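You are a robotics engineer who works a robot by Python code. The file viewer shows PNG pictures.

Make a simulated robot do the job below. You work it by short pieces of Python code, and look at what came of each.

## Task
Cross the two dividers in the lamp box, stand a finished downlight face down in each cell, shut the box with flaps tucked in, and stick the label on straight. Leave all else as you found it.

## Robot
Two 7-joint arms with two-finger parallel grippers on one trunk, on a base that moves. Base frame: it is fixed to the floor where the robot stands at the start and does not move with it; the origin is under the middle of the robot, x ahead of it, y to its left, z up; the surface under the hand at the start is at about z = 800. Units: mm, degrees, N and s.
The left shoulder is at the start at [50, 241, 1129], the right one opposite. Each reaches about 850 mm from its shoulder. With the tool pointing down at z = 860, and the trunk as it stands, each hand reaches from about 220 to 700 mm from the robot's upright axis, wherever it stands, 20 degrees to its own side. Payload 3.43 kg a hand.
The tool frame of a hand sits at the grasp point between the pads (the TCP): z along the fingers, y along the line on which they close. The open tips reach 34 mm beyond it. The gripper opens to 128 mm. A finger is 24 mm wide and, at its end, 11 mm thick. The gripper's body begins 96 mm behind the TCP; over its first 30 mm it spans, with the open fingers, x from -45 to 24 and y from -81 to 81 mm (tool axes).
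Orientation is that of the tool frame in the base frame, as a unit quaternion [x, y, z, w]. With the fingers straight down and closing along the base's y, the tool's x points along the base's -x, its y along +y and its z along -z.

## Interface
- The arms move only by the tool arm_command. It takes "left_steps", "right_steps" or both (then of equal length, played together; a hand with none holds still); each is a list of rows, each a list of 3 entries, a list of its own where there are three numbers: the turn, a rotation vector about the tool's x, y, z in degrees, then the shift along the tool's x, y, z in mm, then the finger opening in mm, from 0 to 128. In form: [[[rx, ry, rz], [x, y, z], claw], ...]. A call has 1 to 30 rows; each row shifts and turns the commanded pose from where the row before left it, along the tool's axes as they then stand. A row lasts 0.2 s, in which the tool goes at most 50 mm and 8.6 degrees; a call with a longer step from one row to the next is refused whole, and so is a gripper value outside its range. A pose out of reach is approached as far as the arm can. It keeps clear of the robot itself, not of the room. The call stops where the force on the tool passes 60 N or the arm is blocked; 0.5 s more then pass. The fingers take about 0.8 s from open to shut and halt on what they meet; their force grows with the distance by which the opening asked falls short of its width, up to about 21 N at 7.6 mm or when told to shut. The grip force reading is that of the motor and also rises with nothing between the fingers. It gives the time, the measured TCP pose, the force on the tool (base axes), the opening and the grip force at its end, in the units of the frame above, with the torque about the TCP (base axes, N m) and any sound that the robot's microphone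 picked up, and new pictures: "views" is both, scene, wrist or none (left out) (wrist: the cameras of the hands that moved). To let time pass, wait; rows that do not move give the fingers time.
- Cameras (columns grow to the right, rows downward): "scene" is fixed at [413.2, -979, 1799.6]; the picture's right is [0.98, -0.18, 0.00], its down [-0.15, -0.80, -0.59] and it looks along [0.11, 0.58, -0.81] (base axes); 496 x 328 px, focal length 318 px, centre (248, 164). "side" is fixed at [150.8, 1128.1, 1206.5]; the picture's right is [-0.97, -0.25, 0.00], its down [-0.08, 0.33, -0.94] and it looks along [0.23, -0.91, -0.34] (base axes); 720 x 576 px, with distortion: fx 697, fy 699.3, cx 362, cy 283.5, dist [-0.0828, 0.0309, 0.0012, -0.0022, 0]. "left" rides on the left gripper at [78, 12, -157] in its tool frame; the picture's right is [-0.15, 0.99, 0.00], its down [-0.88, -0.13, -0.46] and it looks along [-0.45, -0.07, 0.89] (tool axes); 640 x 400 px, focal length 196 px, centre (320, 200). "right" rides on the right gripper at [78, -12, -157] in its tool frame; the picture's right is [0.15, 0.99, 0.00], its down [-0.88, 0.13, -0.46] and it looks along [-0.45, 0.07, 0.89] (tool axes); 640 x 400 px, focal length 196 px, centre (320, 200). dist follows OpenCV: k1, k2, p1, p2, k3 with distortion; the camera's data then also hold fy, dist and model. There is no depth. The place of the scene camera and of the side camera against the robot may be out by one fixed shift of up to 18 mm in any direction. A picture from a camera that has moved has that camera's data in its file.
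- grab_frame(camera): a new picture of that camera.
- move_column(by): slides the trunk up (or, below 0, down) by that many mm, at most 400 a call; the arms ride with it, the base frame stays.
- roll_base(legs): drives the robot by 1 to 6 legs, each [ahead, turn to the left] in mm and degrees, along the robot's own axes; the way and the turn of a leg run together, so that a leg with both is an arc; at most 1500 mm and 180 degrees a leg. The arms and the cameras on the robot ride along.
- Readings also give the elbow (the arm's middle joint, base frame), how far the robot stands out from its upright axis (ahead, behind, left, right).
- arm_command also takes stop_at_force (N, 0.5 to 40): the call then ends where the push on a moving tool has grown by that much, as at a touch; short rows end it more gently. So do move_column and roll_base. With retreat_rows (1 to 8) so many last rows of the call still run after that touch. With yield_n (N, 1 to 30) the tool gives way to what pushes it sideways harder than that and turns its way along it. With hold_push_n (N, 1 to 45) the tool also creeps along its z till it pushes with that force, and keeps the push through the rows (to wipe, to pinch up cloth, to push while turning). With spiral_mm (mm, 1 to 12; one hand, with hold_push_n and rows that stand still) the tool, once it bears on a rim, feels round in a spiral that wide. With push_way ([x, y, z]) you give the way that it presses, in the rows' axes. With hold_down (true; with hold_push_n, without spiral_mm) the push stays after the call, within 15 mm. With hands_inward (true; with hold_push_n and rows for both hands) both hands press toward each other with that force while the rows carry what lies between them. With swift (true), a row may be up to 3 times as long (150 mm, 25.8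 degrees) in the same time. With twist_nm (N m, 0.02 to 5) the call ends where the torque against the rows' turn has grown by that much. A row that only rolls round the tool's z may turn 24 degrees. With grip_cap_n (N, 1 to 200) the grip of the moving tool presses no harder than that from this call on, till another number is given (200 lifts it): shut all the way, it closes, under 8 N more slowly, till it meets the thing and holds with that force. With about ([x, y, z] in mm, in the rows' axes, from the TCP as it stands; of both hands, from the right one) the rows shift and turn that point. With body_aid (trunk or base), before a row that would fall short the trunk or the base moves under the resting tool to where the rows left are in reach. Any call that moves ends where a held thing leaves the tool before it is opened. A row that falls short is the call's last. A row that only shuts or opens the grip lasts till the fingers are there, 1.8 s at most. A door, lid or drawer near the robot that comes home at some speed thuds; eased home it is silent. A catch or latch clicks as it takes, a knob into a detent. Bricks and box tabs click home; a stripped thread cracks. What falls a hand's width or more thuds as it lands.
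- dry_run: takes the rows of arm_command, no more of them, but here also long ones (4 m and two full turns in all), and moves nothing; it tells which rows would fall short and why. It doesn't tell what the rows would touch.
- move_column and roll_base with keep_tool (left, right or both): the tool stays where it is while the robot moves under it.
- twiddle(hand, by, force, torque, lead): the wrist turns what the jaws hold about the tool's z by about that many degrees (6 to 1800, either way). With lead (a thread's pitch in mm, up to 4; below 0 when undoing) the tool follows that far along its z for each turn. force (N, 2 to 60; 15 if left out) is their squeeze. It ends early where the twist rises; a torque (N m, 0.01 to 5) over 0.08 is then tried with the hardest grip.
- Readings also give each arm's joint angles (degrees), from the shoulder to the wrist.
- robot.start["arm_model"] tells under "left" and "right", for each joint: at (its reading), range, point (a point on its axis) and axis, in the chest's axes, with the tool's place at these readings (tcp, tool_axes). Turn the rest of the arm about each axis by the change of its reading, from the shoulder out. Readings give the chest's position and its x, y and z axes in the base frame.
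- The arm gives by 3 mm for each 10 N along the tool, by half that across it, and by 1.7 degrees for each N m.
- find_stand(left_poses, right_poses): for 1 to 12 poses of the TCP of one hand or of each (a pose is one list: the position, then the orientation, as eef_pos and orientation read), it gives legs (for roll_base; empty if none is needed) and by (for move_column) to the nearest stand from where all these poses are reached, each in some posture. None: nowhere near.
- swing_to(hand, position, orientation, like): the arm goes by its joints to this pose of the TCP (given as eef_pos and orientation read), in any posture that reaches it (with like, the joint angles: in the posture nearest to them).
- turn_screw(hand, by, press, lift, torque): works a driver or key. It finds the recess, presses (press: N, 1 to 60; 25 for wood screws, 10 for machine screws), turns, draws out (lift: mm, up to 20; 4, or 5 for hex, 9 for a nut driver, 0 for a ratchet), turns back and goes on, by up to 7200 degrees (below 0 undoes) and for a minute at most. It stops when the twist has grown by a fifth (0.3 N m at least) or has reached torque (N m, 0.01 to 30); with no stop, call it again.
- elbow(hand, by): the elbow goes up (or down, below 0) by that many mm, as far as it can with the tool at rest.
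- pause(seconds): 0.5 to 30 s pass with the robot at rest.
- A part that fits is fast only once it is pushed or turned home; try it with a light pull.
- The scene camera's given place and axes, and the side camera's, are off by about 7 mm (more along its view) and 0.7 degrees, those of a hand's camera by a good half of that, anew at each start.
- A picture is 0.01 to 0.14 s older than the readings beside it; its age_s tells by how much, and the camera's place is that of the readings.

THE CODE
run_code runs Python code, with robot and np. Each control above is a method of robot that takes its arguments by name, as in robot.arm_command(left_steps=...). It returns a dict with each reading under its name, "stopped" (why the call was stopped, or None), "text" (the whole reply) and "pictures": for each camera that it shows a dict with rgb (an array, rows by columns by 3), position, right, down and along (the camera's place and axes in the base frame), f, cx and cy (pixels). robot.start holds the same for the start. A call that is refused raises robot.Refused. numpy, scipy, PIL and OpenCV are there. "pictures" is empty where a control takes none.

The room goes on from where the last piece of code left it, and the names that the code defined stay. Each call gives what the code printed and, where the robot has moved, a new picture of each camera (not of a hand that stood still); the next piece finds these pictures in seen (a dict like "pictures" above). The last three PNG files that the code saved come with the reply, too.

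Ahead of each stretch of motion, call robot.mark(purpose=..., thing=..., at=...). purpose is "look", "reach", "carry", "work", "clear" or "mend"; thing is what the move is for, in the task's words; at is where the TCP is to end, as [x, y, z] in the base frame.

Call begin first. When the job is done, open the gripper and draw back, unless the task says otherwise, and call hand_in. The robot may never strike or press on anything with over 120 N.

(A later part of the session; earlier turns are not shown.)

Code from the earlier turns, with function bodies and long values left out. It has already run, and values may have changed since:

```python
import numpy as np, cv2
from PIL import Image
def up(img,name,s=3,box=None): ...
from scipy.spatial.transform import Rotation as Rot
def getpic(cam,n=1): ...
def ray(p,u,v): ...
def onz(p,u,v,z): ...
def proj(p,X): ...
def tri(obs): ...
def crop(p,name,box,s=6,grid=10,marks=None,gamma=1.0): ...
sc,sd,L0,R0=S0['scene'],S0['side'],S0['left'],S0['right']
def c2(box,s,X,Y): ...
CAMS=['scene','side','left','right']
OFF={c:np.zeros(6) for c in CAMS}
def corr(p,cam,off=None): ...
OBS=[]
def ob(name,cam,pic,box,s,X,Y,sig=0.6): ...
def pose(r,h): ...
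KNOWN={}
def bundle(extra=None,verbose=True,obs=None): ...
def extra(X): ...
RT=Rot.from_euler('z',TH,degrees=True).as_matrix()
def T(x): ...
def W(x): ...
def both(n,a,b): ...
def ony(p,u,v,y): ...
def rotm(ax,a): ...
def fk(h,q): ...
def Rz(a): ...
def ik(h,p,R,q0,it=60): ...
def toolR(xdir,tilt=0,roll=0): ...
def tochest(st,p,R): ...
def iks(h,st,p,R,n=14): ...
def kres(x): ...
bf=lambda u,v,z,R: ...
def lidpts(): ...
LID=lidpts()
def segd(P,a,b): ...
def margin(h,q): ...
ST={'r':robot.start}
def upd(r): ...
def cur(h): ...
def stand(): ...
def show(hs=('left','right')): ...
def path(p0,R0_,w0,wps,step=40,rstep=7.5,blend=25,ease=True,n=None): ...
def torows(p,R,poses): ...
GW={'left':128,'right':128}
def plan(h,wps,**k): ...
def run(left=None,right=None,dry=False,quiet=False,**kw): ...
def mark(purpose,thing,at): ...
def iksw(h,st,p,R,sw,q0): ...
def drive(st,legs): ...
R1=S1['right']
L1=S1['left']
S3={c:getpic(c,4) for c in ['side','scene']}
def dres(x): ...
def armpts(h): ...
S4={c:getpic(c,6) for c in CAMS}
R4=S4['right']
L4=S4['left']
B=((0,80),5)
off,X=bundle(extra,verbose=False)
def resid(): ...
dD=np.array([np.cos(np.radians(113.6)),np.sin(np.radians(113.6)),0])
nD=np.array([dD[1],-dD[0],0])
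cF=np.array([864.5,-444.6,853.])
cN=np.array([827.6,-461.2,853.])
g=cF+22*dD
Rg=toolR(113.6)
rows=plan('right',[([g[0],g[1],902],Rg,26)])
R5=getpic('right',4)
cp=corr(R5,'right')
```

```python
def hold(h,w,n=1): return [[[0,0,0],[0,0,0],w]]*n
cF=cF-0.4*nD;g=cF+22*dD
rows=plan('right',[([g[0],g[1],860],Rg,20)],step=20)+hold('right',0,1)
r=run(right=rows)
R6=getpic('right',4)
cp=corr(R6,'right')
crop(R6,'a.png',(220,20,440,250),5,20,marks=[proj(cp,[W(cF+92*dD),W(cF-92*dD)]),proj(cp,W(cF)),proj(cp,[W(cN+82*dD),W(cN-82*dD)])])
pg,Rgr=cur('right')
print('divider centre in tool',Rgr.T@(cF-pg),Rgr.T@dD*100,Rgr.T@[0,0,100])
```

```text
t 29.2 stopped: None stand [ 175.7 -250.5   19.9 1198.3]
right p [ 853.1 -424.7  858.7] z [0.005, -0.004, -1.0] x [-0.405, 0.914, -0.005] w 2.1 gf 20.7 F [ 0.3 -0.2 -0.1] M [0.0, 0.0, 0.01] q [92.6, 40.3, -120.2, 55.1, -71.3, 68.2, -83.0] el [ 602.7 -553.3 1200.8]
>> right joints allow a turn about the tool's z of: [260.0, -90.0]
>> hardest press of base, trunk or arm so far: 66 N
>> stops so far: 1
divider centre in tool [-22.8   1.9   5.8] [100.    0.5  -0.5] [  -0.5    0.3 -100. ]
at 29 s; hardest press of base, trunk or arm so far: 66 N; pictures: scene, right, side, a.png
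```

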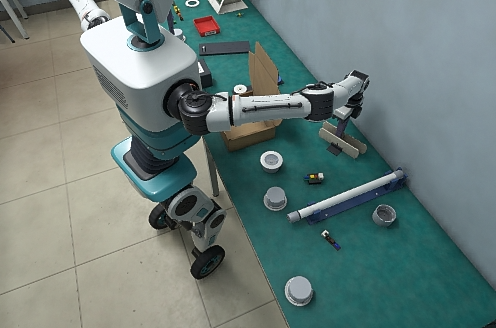

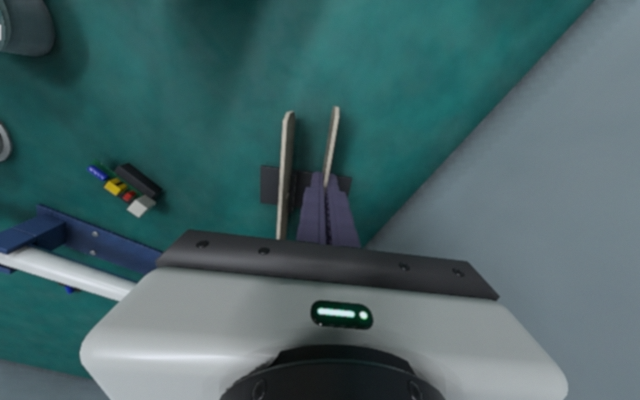

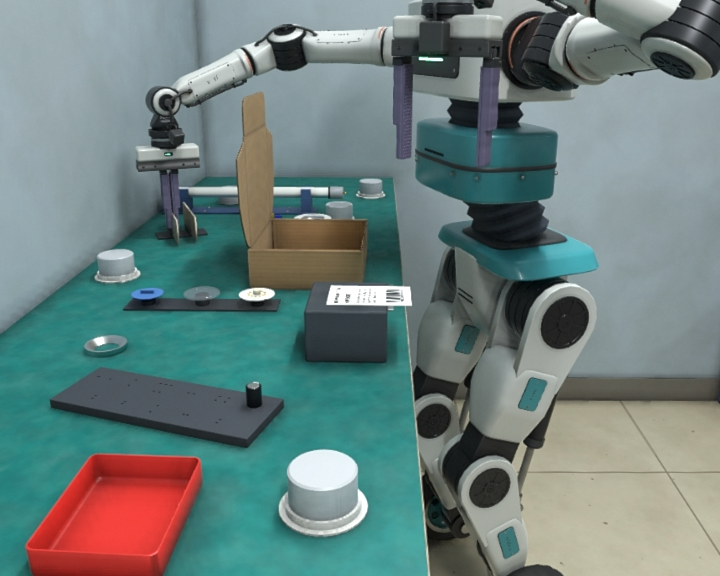

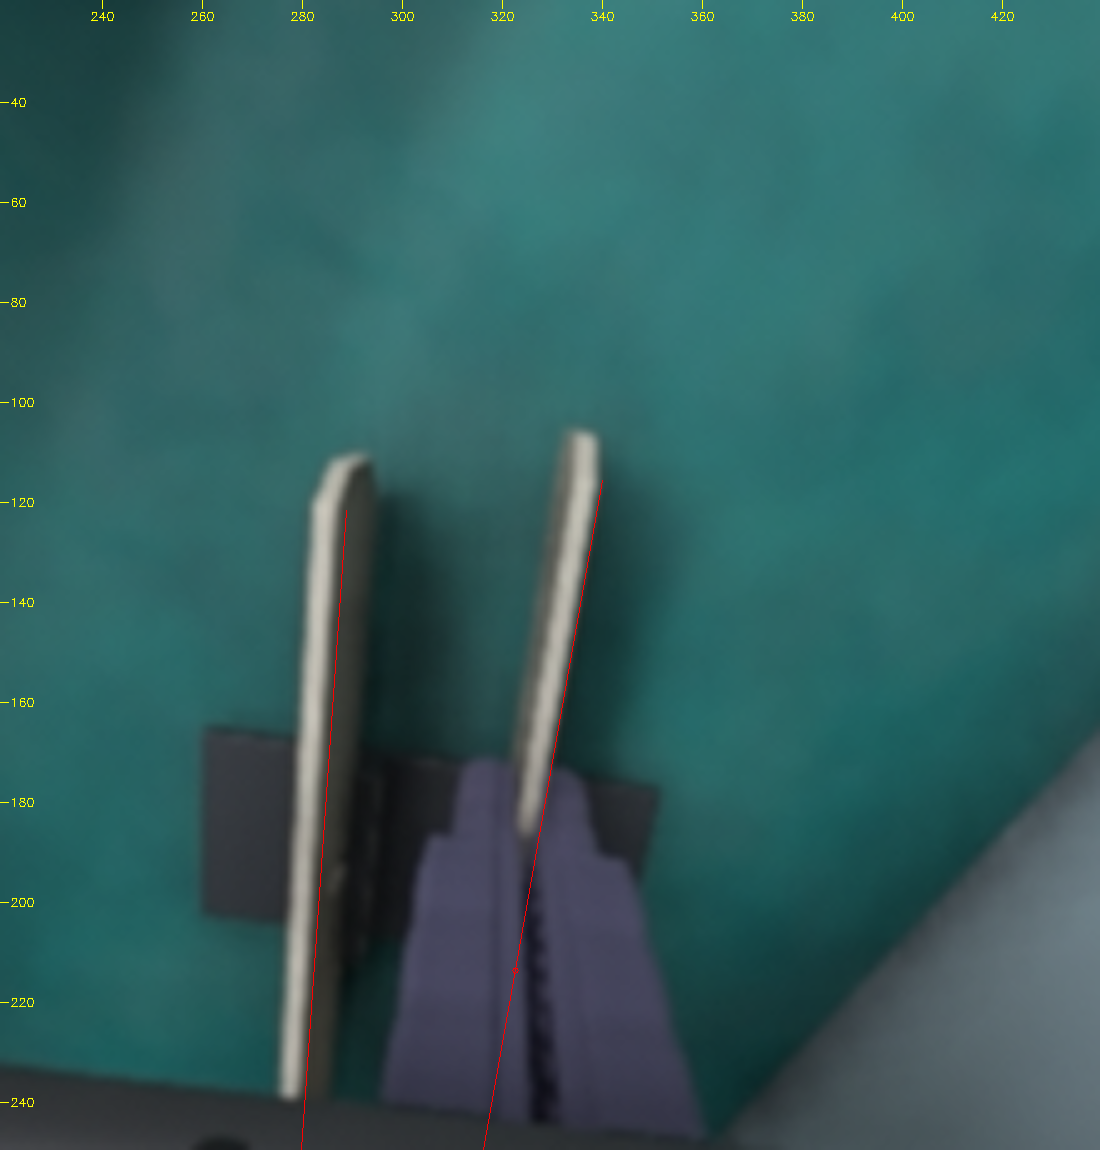

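```python
def shift(a,b,box):
    x0,y0,x1,y1=box
    A=cv2.cvtColor(a['rgb'][y0:y1,x0:x1],cv2.COLOR_RGB2GRAY).astype(np.float32);B_=cv2.cvtColor(b['rgb'][y0:y1,x0:x1],cv2.COLOR_RGB2GRAY).astype(np.float32)
    M=np.eye(2,3,dtype=np.float32)
    cc,M=cv2.findTransformECC(A,B_,M,cv2.MOTION_TRANSLATION,(3,200,1e-6),None,1)
    return M[:,2].round(2).tolist(),round(cc,3)
s6=getpic('side',8)
print('rack',shift(S4['side'],s6,(186,215,215,245)),'lamp',shift(S4['side'],s6,(90,240,145,290)))
for i in range(3):
    r=robot.grab_frame(camera='right');print(r.keys() if i==0 else '',r['pictures']['right']['position'],r.get('right_eef_pos'))
```

```text
rack ([0.9399999976158142, -0.4300000071525574], 0.947) lamp ([-0.009999999776482582, 0.029999999329447746], 0.998)
dict_keys(['stopped', 'text', 'taken', 'pictures']) [ 869.6 -167.9 1014.8] None
 [ 869.6 -167.9 1014.8] None
 [ 869.6 -167.9 1014.8] None
at 29 s; hardest press of base, trunk or arm so far: 66 N; pictures: none, as the robot has not moved
```

```python
print(T(onz(corr(R5,'right'),*c2((220,20),5.5,270,745),802)),T(onz(corr(R6,'right'),*c2((220,20),5,203,727),802)),T(onz(corr(R4,'right'),*c2((310,100),11,163,480),802)))
CMD={}
def plan(h,wps,**k):
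    p,R=cur(h);return torows(p,R,path(p,R,GW[h],wps,**k))
mark('carry','long divider',[522,-180,862])
p,R=cur('right')
r=run(right=plan('right',[(p+[0,0,62],R,0)],step=22))
R7=getpic('right',4)
crop(R7,'a.png',(220,20,440,250),5,20)
crop(getpic('scene',6),'b.png',(300,90,380,170),13,10)
```

```text
[ 786.5 -452.9  802. ] [ 784.5 -453.2  802. ] [ 785.3 -452.5  802. ]
t 30.7 stopped: None stand [ 175.  -251.    19.9 1201.9]
right p [ 854.8 -423.7  920.7] z [0.005, -0.004, -1.0] x [-0.405, 0.914, -0.005] w 2.1 gf 21.0 F [-0.1  0.5 -0.6] M [-0.03, -0.02, 0.02] q [99.4, 42.1, -119.9, 58.1, -71.3, 74.1, -82.0] el [ 595.9 -560.9 1233.3]
>> right joints allow a turn about the tool's z of: [260.0, -90.0]
>> hardest press of base, trunk or arm so far: 66 N
>> stops so far: 1
at 31 s; hardest press of base, trunk or arm so far: 66 N; pictures: scene, right, side, a.png, b.png
```

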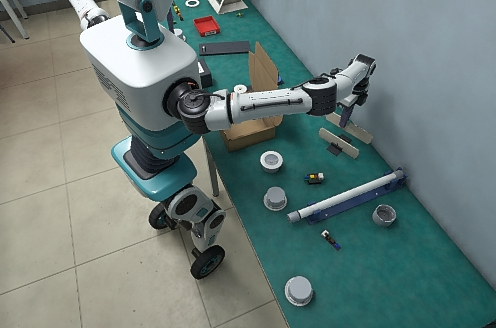

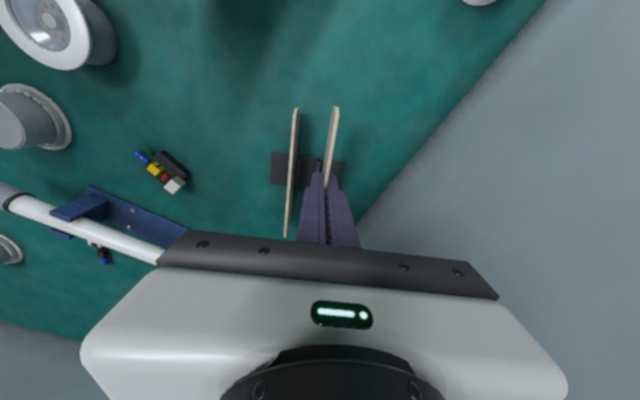

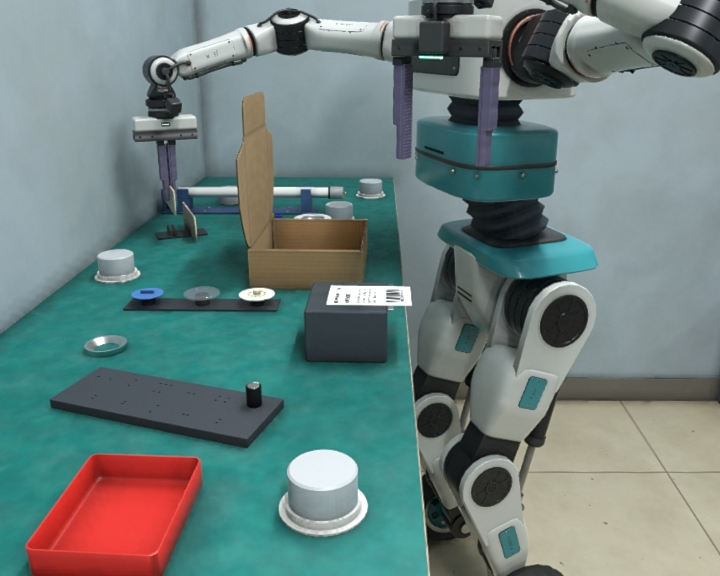

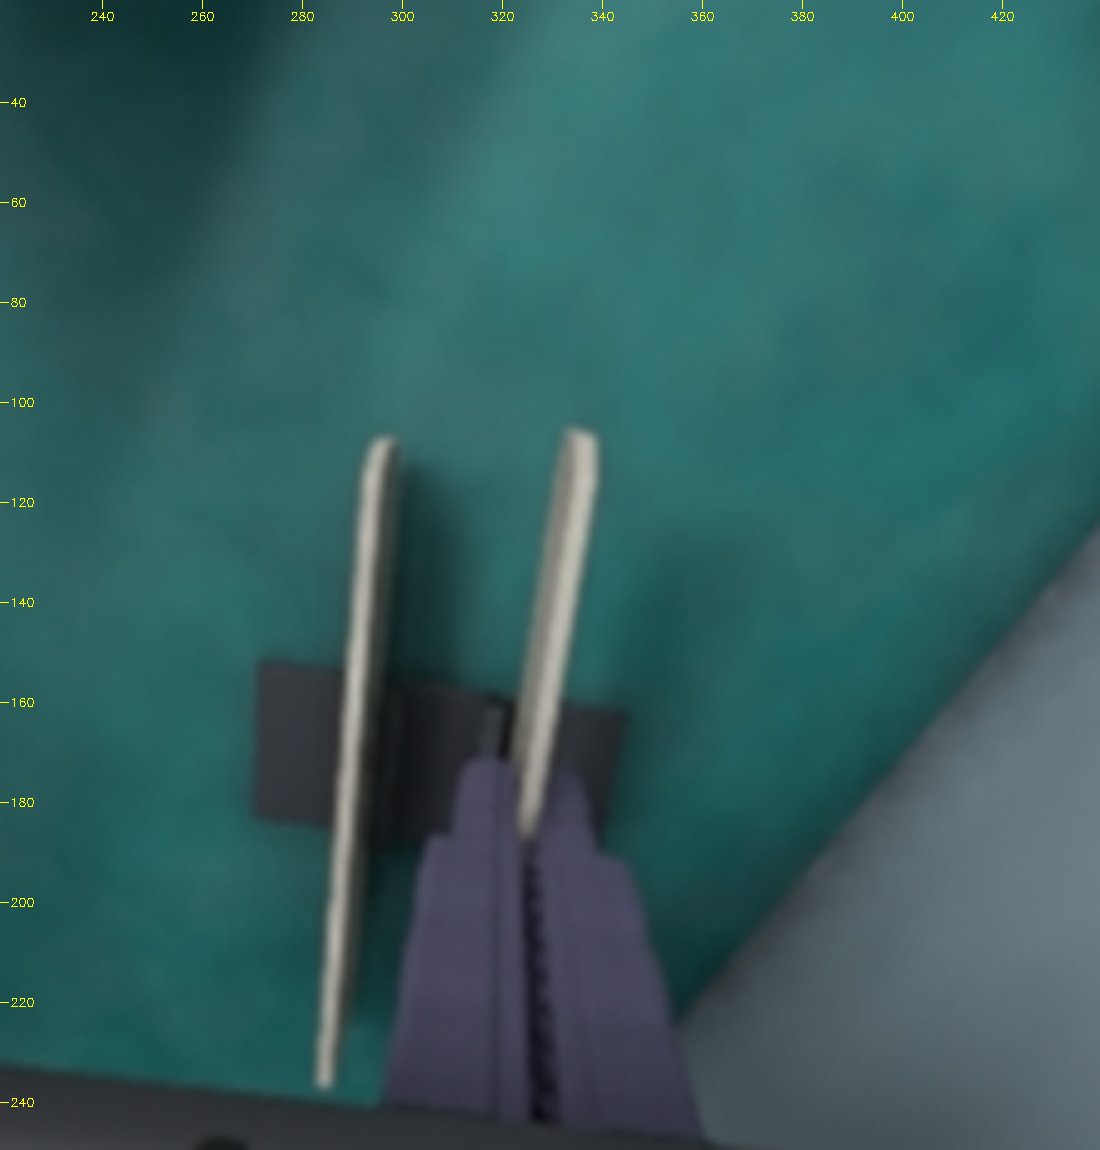

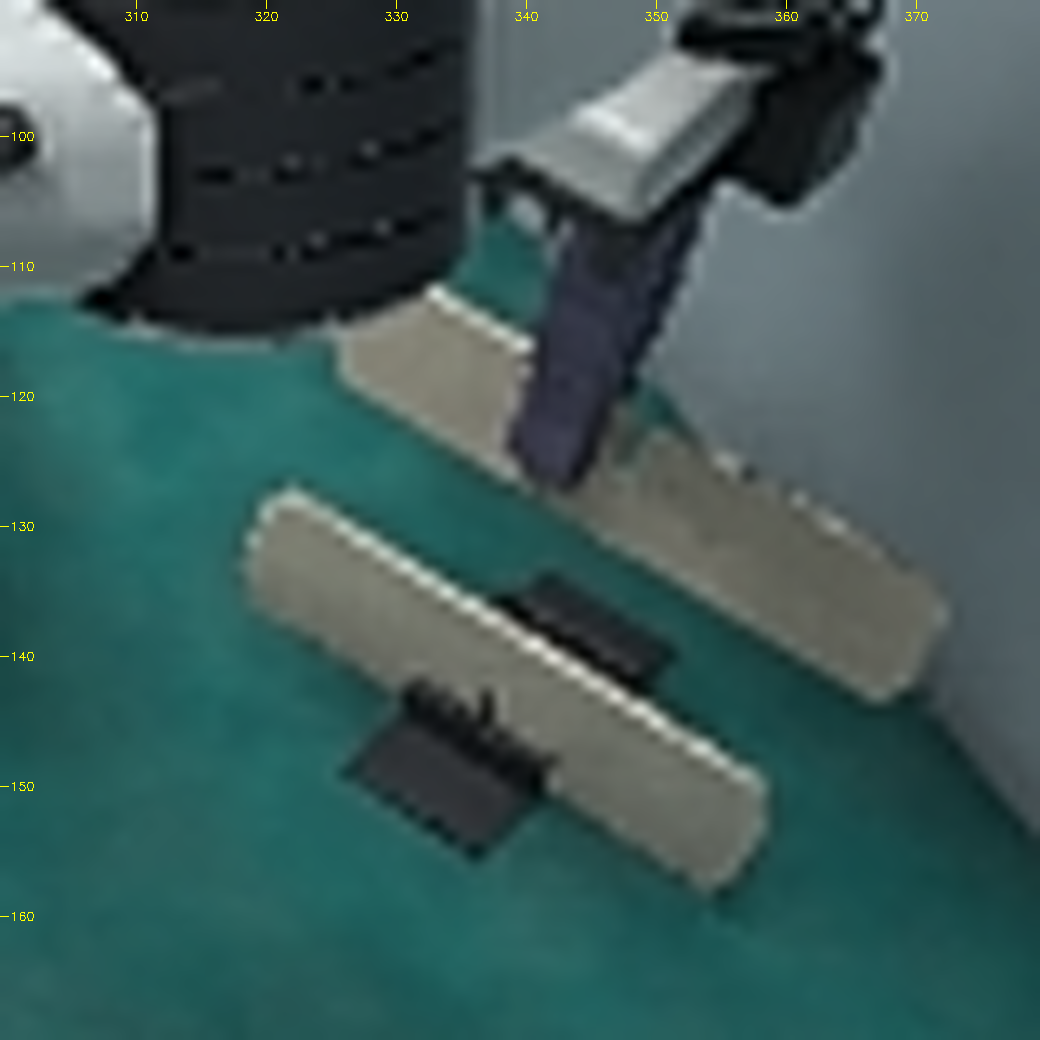

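```python
cL4=corr(L4,'left')
bFL=T(onz(cL4,*c2((0,0),4.8,842,340),869.3));bBL=T(onz(cL4,*c2((0,0),4.8,541,692),869.3));print(bFL,bBL,np.degrees(np.arctan2(*(bBL-bFL)[[1,0]])))
print('floor BR',T(onz(cL4,*c2((0,0),4.8,123,157),803)))
BOX=dict(c=np.array([524.,-201.5]),yaw=-1.3,W=230,D=195.5,H=869.3,ts=7.5,tf=3.5)
def bx(a,b,z): return np.array([*(BOX['c']+(Rz(BOX['yaw'])@[a,b,0])[:2]),z])
def boxlines():
    D,Wd,H=BOX['D']/2,BOX['W']/2,BOX['H'];d,w=D-BOX['tf'],Wd-BOX['ts']
    ring=lambda a,b,z:[bx(-a,-b,z),bx(-a,b,z),bx(a,b,z),bx(a,-b,z),bx(-a,-b,z)]
    return [ring(D,Wd,H),ring(d,w,H),ring(D,Wd,800),ring(d,w,803)]
def dense(L,n=8):
    L=np.array(L);return np.concatenate([a+np.linspace(0,1,n)[:,None]*(b-a) for a,b in zip(L[:-1],L[1:])])
def PJ(pic,cam,pts): return proj(corr(pic,cam),np.atleast_2d(pts)@RT.T)
def drawbox(pic,cam): return [PJ(pic,cam,dense(L)) for L in boxlines()]
crop(S3['left'],'a.png',(310,10,500,200),6,20,marks=drawbox(S3['left'],'left'))
crop(s6,'b.png',(235,205,380,295),8,20,marks=drawbox(s6,'side'))
def tobox(P,p,R,lo,hi):
    Q=(P-p)@R;return np.linalg.norm(np.maximum(np.maximum(np.array(lo)-Q,Q-np.array(hi)),0),axis=1).min()
def fromrows(h,rows):
    p,R=cur(h);out=[]
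    for rv,s,w in rows:
        p=p+R@s;R=R@Rot.from_rotvec(np.radians(rv)).as_matrix();out.append((p,R,w))
    return out
def check(h,rows,obst,held=None,st=None,verbose=False,poses=None,q=None):
    st=stand() if st is None else st;q=np.array(ST['r'][h+'_joint angles']) if q is None else q;worst={};Rc=Rz(st[2]);c=np.array([st[0],st[1],st[3]])
    for i,(p,R,w) in enumerate(fromrows(h,rows) if poses is None else poses):
        q,e=ik(h,*tochest(st,p,R),q);pts=fk(h,q)[2]@Rc.T+c
        d=dict(upper=segd(obst,pts[1],pts[3])-52,elbow=np.linalg.norm(obst-pts[3],axis=1).min()-70,fore=segd(obst,pts[3],pts[5])-48,wrist=segd(obst,pts[5],p-165*R[:,2])-50,
          body=tobox(obst,p,R,[-24,-81,-165],[24,81,-96]),back=tobox(obst,p,R,[-47,-25,-170],[0,25,-96]),cam=tobox(obst,p,R,[0,-32,-190],[100,32,-140]),
          fing=min(tobox(obst,p,R,[-12,w/2,-96],[12,w/2+17,34]),tobox(obst,p,R,[-12,-w/2-17,-96],[12,-w/2,34])),ikerr=-e,jm=margin(h,q))
        if held is not None: d['held']=tobox(obst,p,R,*held)
        for k,v in d.items():
            if k not in worst or v<worst[k][0]: worst[k]=(round(float(v)),i)
        if verbose: print(i,p.round(),q.round(),pts[3].round())
    print(worst);return q
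LID=lidpts()+[2,0,0]
Rb=toolR(90+BOX['yaw']);pb=bx(0,22.8,945)
rows=plan('right',[([690,-505,945],toolR(108),0),([575,-475,950],toolR(98),0),([515,-400,950],Rb,0),(pb,Rb,0)],step=42)
check('right',rows,LID,held=([-126,-2,5],[81,2,56]),verbose=True);run(right=rows,dry=True)
```

```text
[430.4 -85.6 869.3] [626.5 -90.5 869.3] -1.4306972149938404
floor BR [ 615.8 -311.1  803. ]
Traceback (most recent call last):
  File "code25", line 15, in <module>
    crop(S3['left'],'a.png',(310,10,500,200),6,20,marks=drawbox(S3['left'],'left'))
         ~~^^^^^^^^
KeyError: 'left'
at 31 s; hardest press of base, trunk or arm so far: 66 N; pictures: none, as the robot has not moved
```

```python
BOX.update(c=np.array([525.5,-202.8]),yaw=-1.4)
crop(L4,'a.png',(0,0,220,160),6,20,marks=drawbox(L4,'left'))
crop(s6,'b.png',(235,205,380,295),8,20,marks=drawbox(s6,'side'))
crop(S3['scene'],'c.png',(200,80,290,160),12,20,marks=drawbox(S3['scene'],'scene'))
def tobox(P,p,R,lo,hi):
    Q=(P-p)@R;return np.linalg.norm(np.maximum(np.maximum(np.array(lo)-Q,Q-np.array(hi)),0),axis=1).min()
def fromrows(h,rows):
    p,R=cur(h);out=[]
    for rv,s,w in rows:
        p=p+R@s;R=R@Rot.from_rotvec(np.radians(rv)).as_matrix();out.append((p,R,w))
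    return out
def check(h,rows,obst,held=None,st=None,verbose=False,poses=None,q=None):
    st=stand() if st is None else st;q=np.array(ST['r'][h+'_joint angles']) if q is None else q;worst={};Rc=Rz(st[2]);c=np.array([st[0],st[1],st[3]])
    for i,(p,R,w) in enumerate(fromrows(h,rows) if poses is None else poses):
        q,e=ik(h,*tochest(st,p,R),q);pts=fk(h,q)[2]@Rc.T+c
        d=dict(upper=segd(obst,pts[1],pts[3])-52,elbow=np.linalg.norm(obst-pts[3],axis=1).min()-70,fore=segd(obst,pts[3],pts[5])-48,wrist=segd(obst,pts[5],p-165*R[:,2])-50,
          body=tobox(obst,p,R,[-24,-81,-165],[24,81,-96]),back=tobox(obst,p,R,[-47,-25,-170],[0,25,-96]),cam=tobox(obst,p,R,[0,-32,-190],[100,32,-140]),
          fing=min(tobox(obst,p,R,[-12,w/2,-96],[12,w/2+17,34]),tobox(obst,p,R,[-12,-w/2-17,-96],[12,-w/2,34])),ikerr=-e,jm=margin(h,q))
        if held is not None: d['held']=tobox(obst,p,R,*held)
        for k,v in d.items():
            if k not in worst or v<worst[k][0]: worst[k]=(round(float(v)),i)
        if verbose: print(i,p.round(),q.round(),pts[3].round())
    print(worst);return q
LID=np.array([bx(p[0]-522.5-1,p[1]+201.5,p[2]) for p in lidpts()])
Rb=toolR(90+BOX['yaw']);pb=bx(0,22.8,945)
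rows=plan('right',[([690,-505,945],toolR(108),0),([575,-480,950],toolR(98),0),([510,-410,950],Rb,0),(pb,Rb,0)],step=42)
check('right',rows,LID,held=([-126,-2,5],[81,2,56]),verbose=True);run(right=rows,dry=True)
```

```text
0 [ 837. -433.  923.] [ 102.   46. -121.   66.  -73.   73.  -78.] [ 588. -582. 1239.]
1 [ 801. -450.  929.] [ 107.   54. -123.   79.  -76.   73.  -72.] [ 567. -620. 1248.]
2 [ 765. -468.  934.] [ 111.   61. -125.   90.  -80.   74.  -67.] [ 542. -654. 1250.]
3 [ 728. -486.  939.] [ 115.   69. -126.   99.  -83.   76.  -62.] [ 514. -685. 1246.]
4 [ 692. -500.  944.] [ 119.   76. -127.  108.  -86.   79.  -59.] [ 485. -711. 1235.]
5 [ 653. -497.  947.] [ 121.   81. -128.  117.  -89.   82.  -50.] [ 463. -727. 1224.]
6 [ 613. -488.  948.] [ 123.   86. -128.  126.  -91.   85.  -41.] [ 446. -737. 1213.]
7 [ 576. -476.  950.] [ 123.   88. -127.  135.  -92.   86.  -32.] [ 437. -742. 1206.]
8 [ 546. -449.  950.] [ 123.   84. -128.  141.  -92.   84.  -18.] [ 452. -733. 1217.]
9 [ 520. -419.  950.] [ 121.   77. -128.  142.  -92.   80.   -3.] [ 482. -713. 1237.]
10 [ 512. -382.  949.] [ 119.   65. -126.  142.  -90.   75.    7.] [ 522. -673. 1263.]
11 [ 515. -342.  949.] [ 117.   53. -123.  141.  -88.   71.   14.] [ 556. -624. 1281.]
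12 [ 518. -301.  948.] [ 114.   44. -120.  136.  -86.   69.   18.] [ 579. -576. 1290.]
13 [ 520. -261.  947.] [ 112.   35. -117.  130.  -84.   68.   20.] [ 593. -531. 1293.]
14 [ 523. -220.  946.] [ 110.   28. -115.  123.  -82.   68.   21.] [ 600. -489. 1293.]
15 [ 525. -192.  945.] [ 109.   23. -114.  118.  -81.   68.   21.] [ 602. -462. 1291.]
16 [ 526. -180.  945.] [ 109.   21. -113.  116.  -81.   68.   21.] [ 602. -450. 1289.]
{'upper': (179, 16), 'elbow': (162, 16), 'fore': (65, 16), 'wrist': (46, 16), 'body': (14, 16), 'back': (70, 16), 'cam': (59, 6), 'fing': (78, 16), 'ikerr': (-22, 9), 'jm': (2, 9), 'held': (48, 6)}
dry 17 right hand would fall short: row 10 (row 10: joint 4 at its end (1 is at the shoulder); short by 9.0 mm and 1.0 degrees; another posture of the arm reaches the last pose; with body_aid the robot looks for a place from which the rows are in reach)
at 31 s; hardest press of base, trunk or arm so far: 66 N; pictures: scene, side, a.png, b.png, c.png
```

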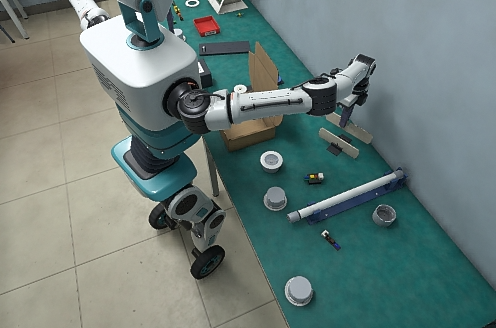

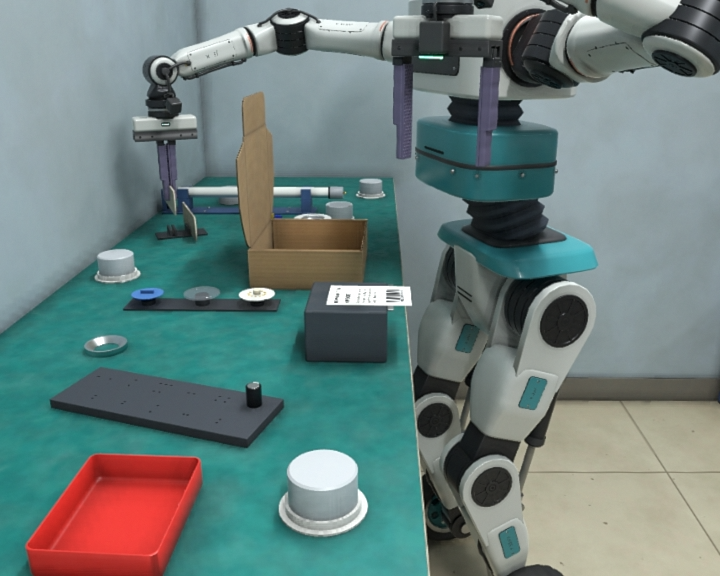

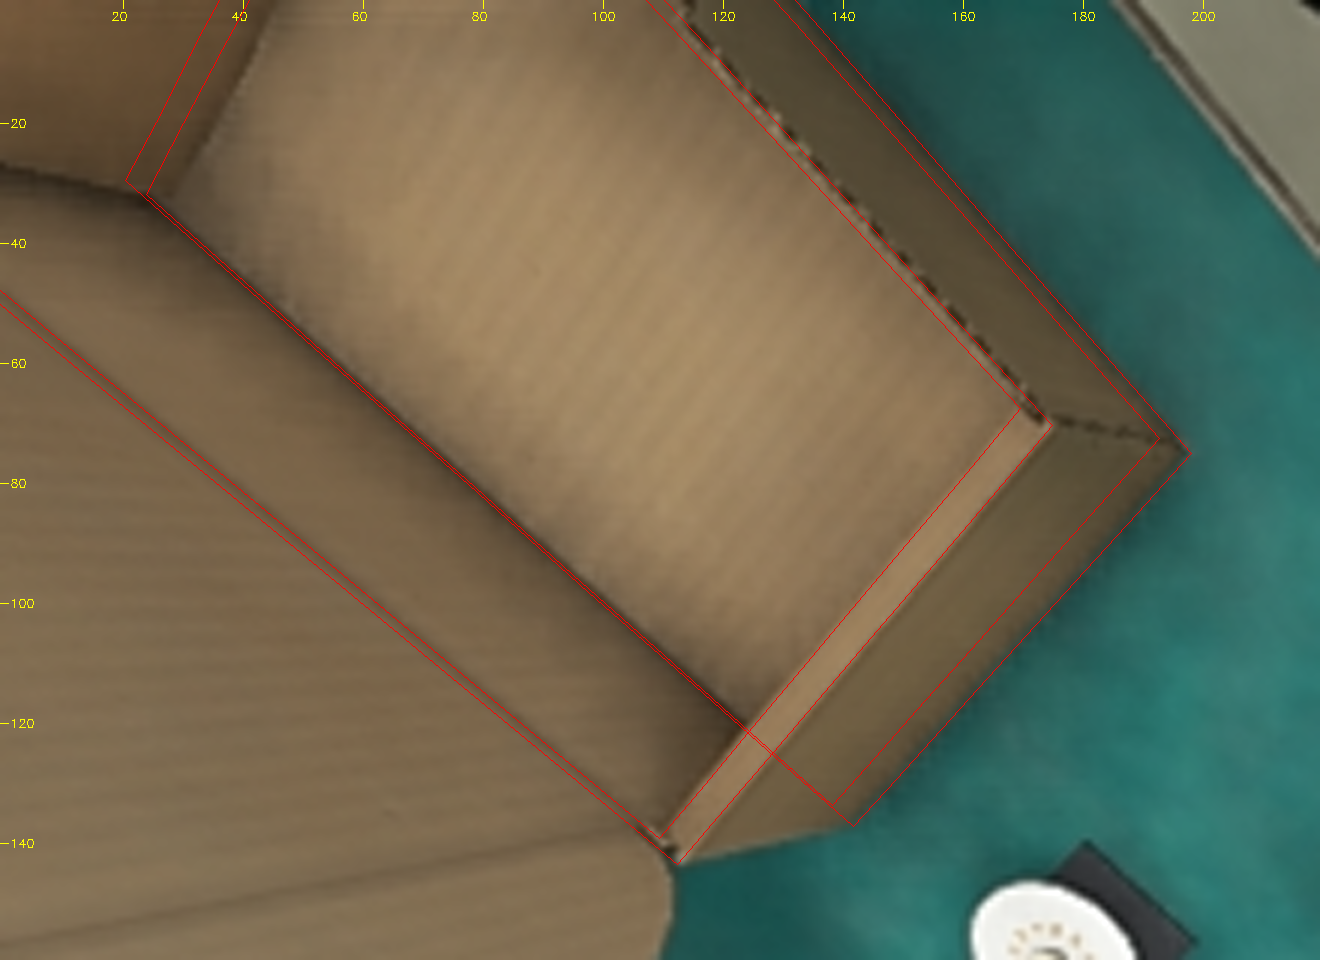

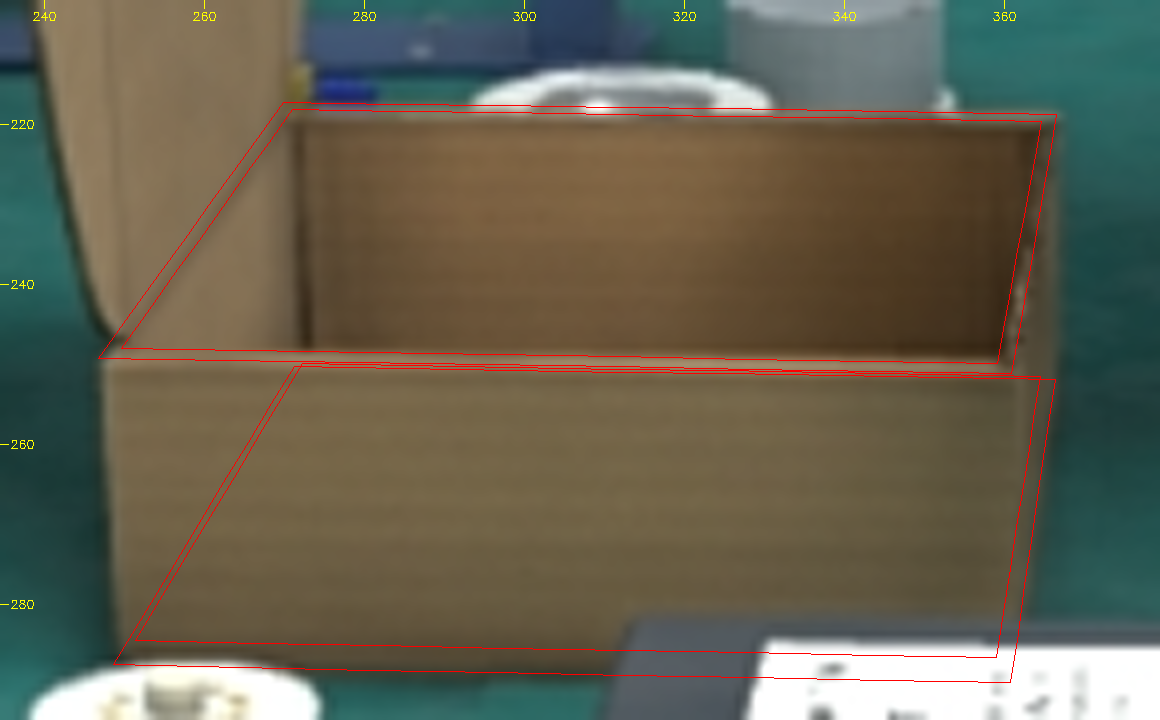

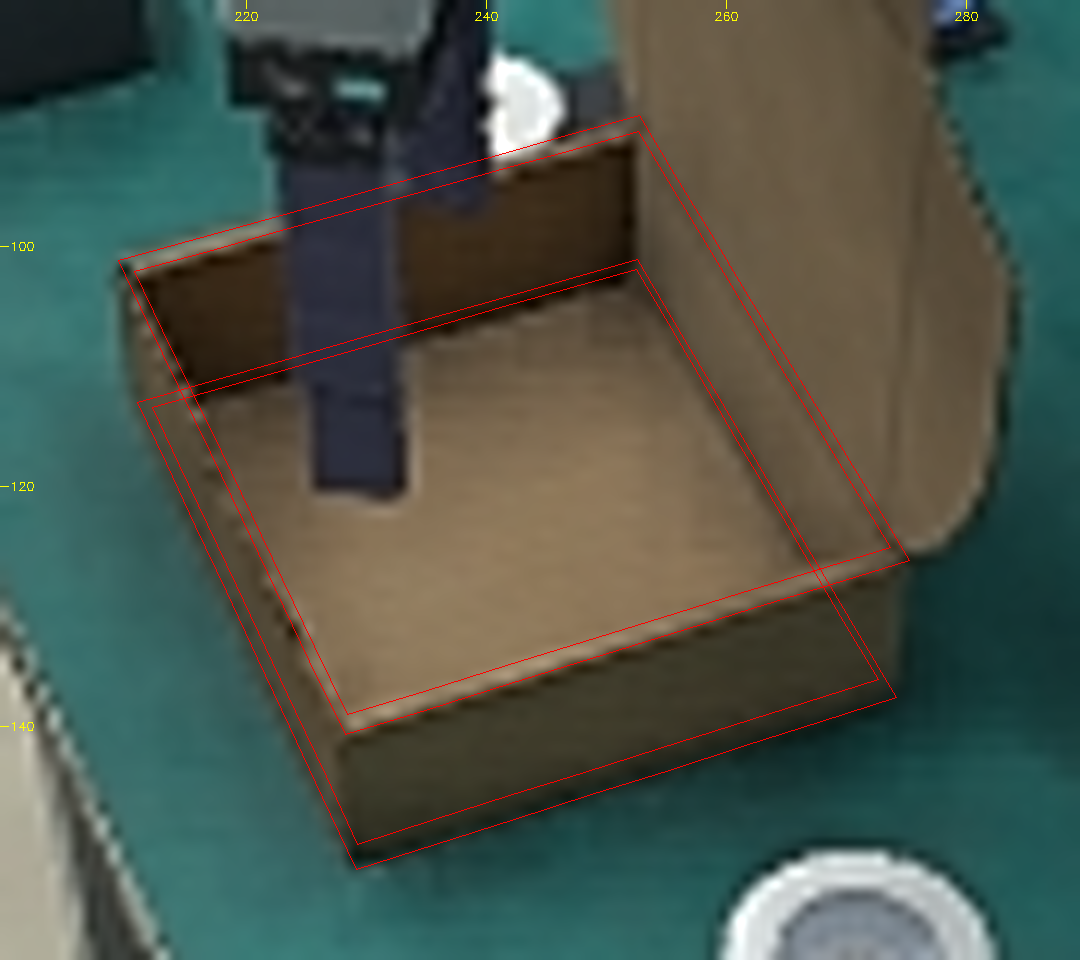

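```python
pb=bx(-2,22.8,938)
rows=plan('right',[([690,-495,942],toolR(110),0),([590,-465,945],toolR(102),0),([530,-375,945],toolR(92),0),([520,-300,942],Rb,0),(pb,Rb,0)],step=42)
check('right',rows,LID,held=([-126,-2,5],[81,2,56]));d=run(right=rows,dry=True)
assert 'every row' in d['text']
r=run(right=rows)
R8=getpic('right',6)
crop(R8,'a.png',(170,20,520,260),4.4,20,marks=drawbox(R8,'right'))
```

```text
{'upper': (174, 15), 'elbow': (157, 15), 'fore': (62, 15), 'wrist': (48, 15), 'body': (4, 9), 'back': (59, 9), 'cam': (46, 7), 'fing': (59, 8), 'ikerr': (0, 15), 'jm': (4, 9), 'held': (37, 6)}
dry 16 every row is in reach
t 34.5 stopped: None stand [ 175.1 -250.5   19.9 1204.6]
right p [ 522.5 -181.   940.5] z [-0.002, 0.003, -1.0] x [0.025, 1.0, 0.003] w 2.1 gf 20.9 F [-0.1  0.5  0.3] M [0.02, 0.03, 0.04] q [103.4, 22.5, -109.2, 116.7, -84.7, 71.8, 22.8] el [ 606.8 -458.1 1266.9]
>> right joints allow a turn about the tool's z of: [150.0, -190.0]
>> hardest press of base, trunk or arm so far: 66 N
>> stops so far: 1
at 34 s; hardest press of base, trunk or arm so far: 66 N; pictures: scene, right, side, a.png
```

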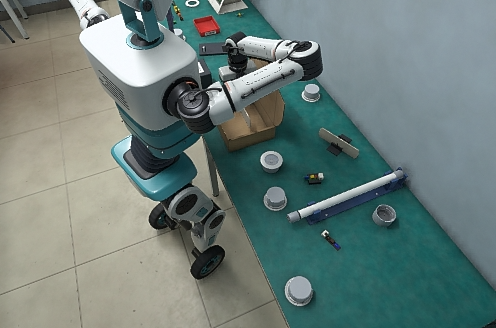

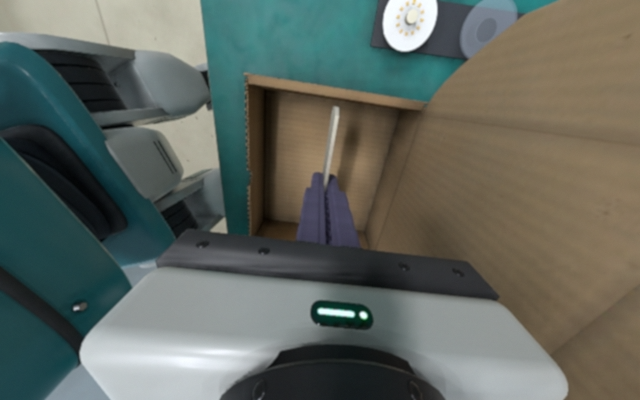

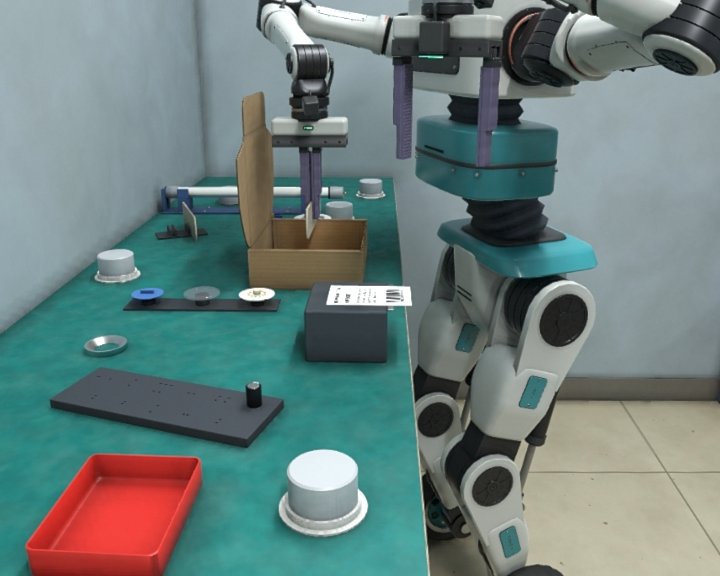

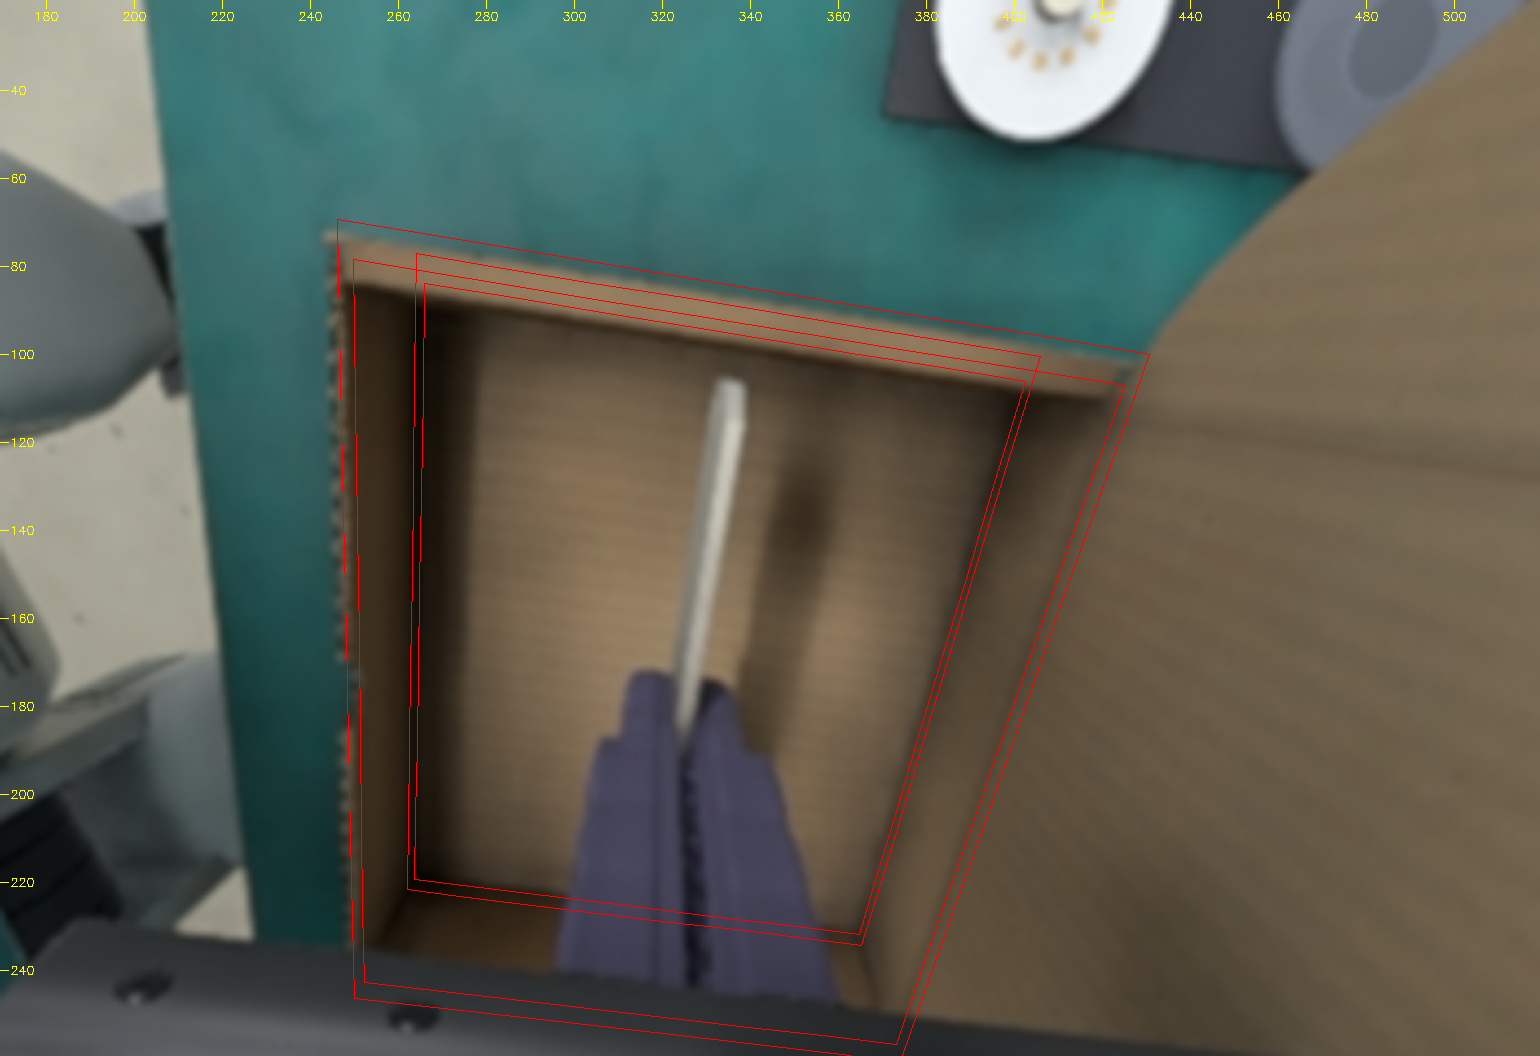

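```python
c8=corr(R8,'right');p,R=cur('right');B=((170,20),4.4)
f=lambda X_,Y_,z:T(onz(c8,*c2(*B,X_,Y_),z))
print('strip',f(885,115,801.5),'vs',T(X['stripFR']))
def prof(pic,a,b,wid=3,n=None):
    a=np.array(a,float);b=np.array(b,float);L=np.linalg.norm(b-a);d=(b-a)/L;nn=np.array([-d[1],d[0]]);s=np.arange(0,L,0.25)
    im=pic['rgb'].astype(np.float32);acc=0
    ks=np.arange(-wid,wid+1)
    for k in ks:
        P=a+s[:,None]*d+k*nn;acc=acc+cv2.remap(im,P[None,:,0].astype(np.float32),P[None,:,1].astype(np.float32),cv2.INTER_CUBIC)[0]
    return a+s[:,None]*d,acc/len(ks)
def ortho(pic,cam,z,u0,u1,v0,v1,s=4,name=None,gamma=1.0,grid=10,frame=None):
    """top view on plane z: picture up = +u, left = +v"""
    U,V=np.meshgrid(np.arange(u1,u0,-1/s),np.arange(v1,v0,-1/s),indexing='ij')
    P=np.stack([U.ravel(),V.ravel(),np.full(U.size,z)],1)
    if frame is not None: P=P@frame[1].T+frame[0]
    uv=PJ(pic,cam,P).astype(np.float32)
    im=cv2.remap(pic['rgb'],uv[:,0].reshape(U.shape),uv[:,1].reshape(U.shape),cv2.INTER_CUBIC)
    if gamma!=1: im=(255*(im/255.)**gamma).astype(np.uint8)
    raw=im.copy()
    for u in range(int(u0//grid+1)*grid,int(u1),grid):
        Y=int((u1-u)*s);cv2.line(im,(0,Y),(10,Y),(255,255,0),1);cv2.putText(im,str(u),(12,Y+4),0,.4,(255,255,0),1)
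    for v in range(int(v0//grid+1)*grid,int(v1),grid):
        X_=int((v1-v)*s);cv2.line(im,(X_,0),(X_,10),(255,255,0),1);cv2.putText(im,str(v),(X_-16,22),0,.4,(255,255,0),1)
    if name: Image.fromarray(im).save(name)
    return raw
ortho(R8,'right',869.3,410,640,-330,-70,5,'a.png',0.7)
ortho(R8,'right',803,410,640,-330,-70,5,'b.png',0.6)
zt=p[2]+(R@[0,0,5.8])[2]
for z in (zt,zt-10,zt-20): print('divider end in tool',R.T@(f(729,379,z)-p))
print('chamfer start',R.T@(f(732,428,zt)-p))
```

```text
strip [563.1 -36.4 801.5] vs [563.  -34.3 801. ]
divider end in tool [73.7 -3.4  6. ]
divider end in tool [73.7 -2.7 16. ]
divider end in tool [73.6 -2.1 26. ]
chamfer start [65.9 -1.4  6. ]
at 34 s; hardest press of base, trunk or arm so far: 66 N; pictures: a.png, b.png
```

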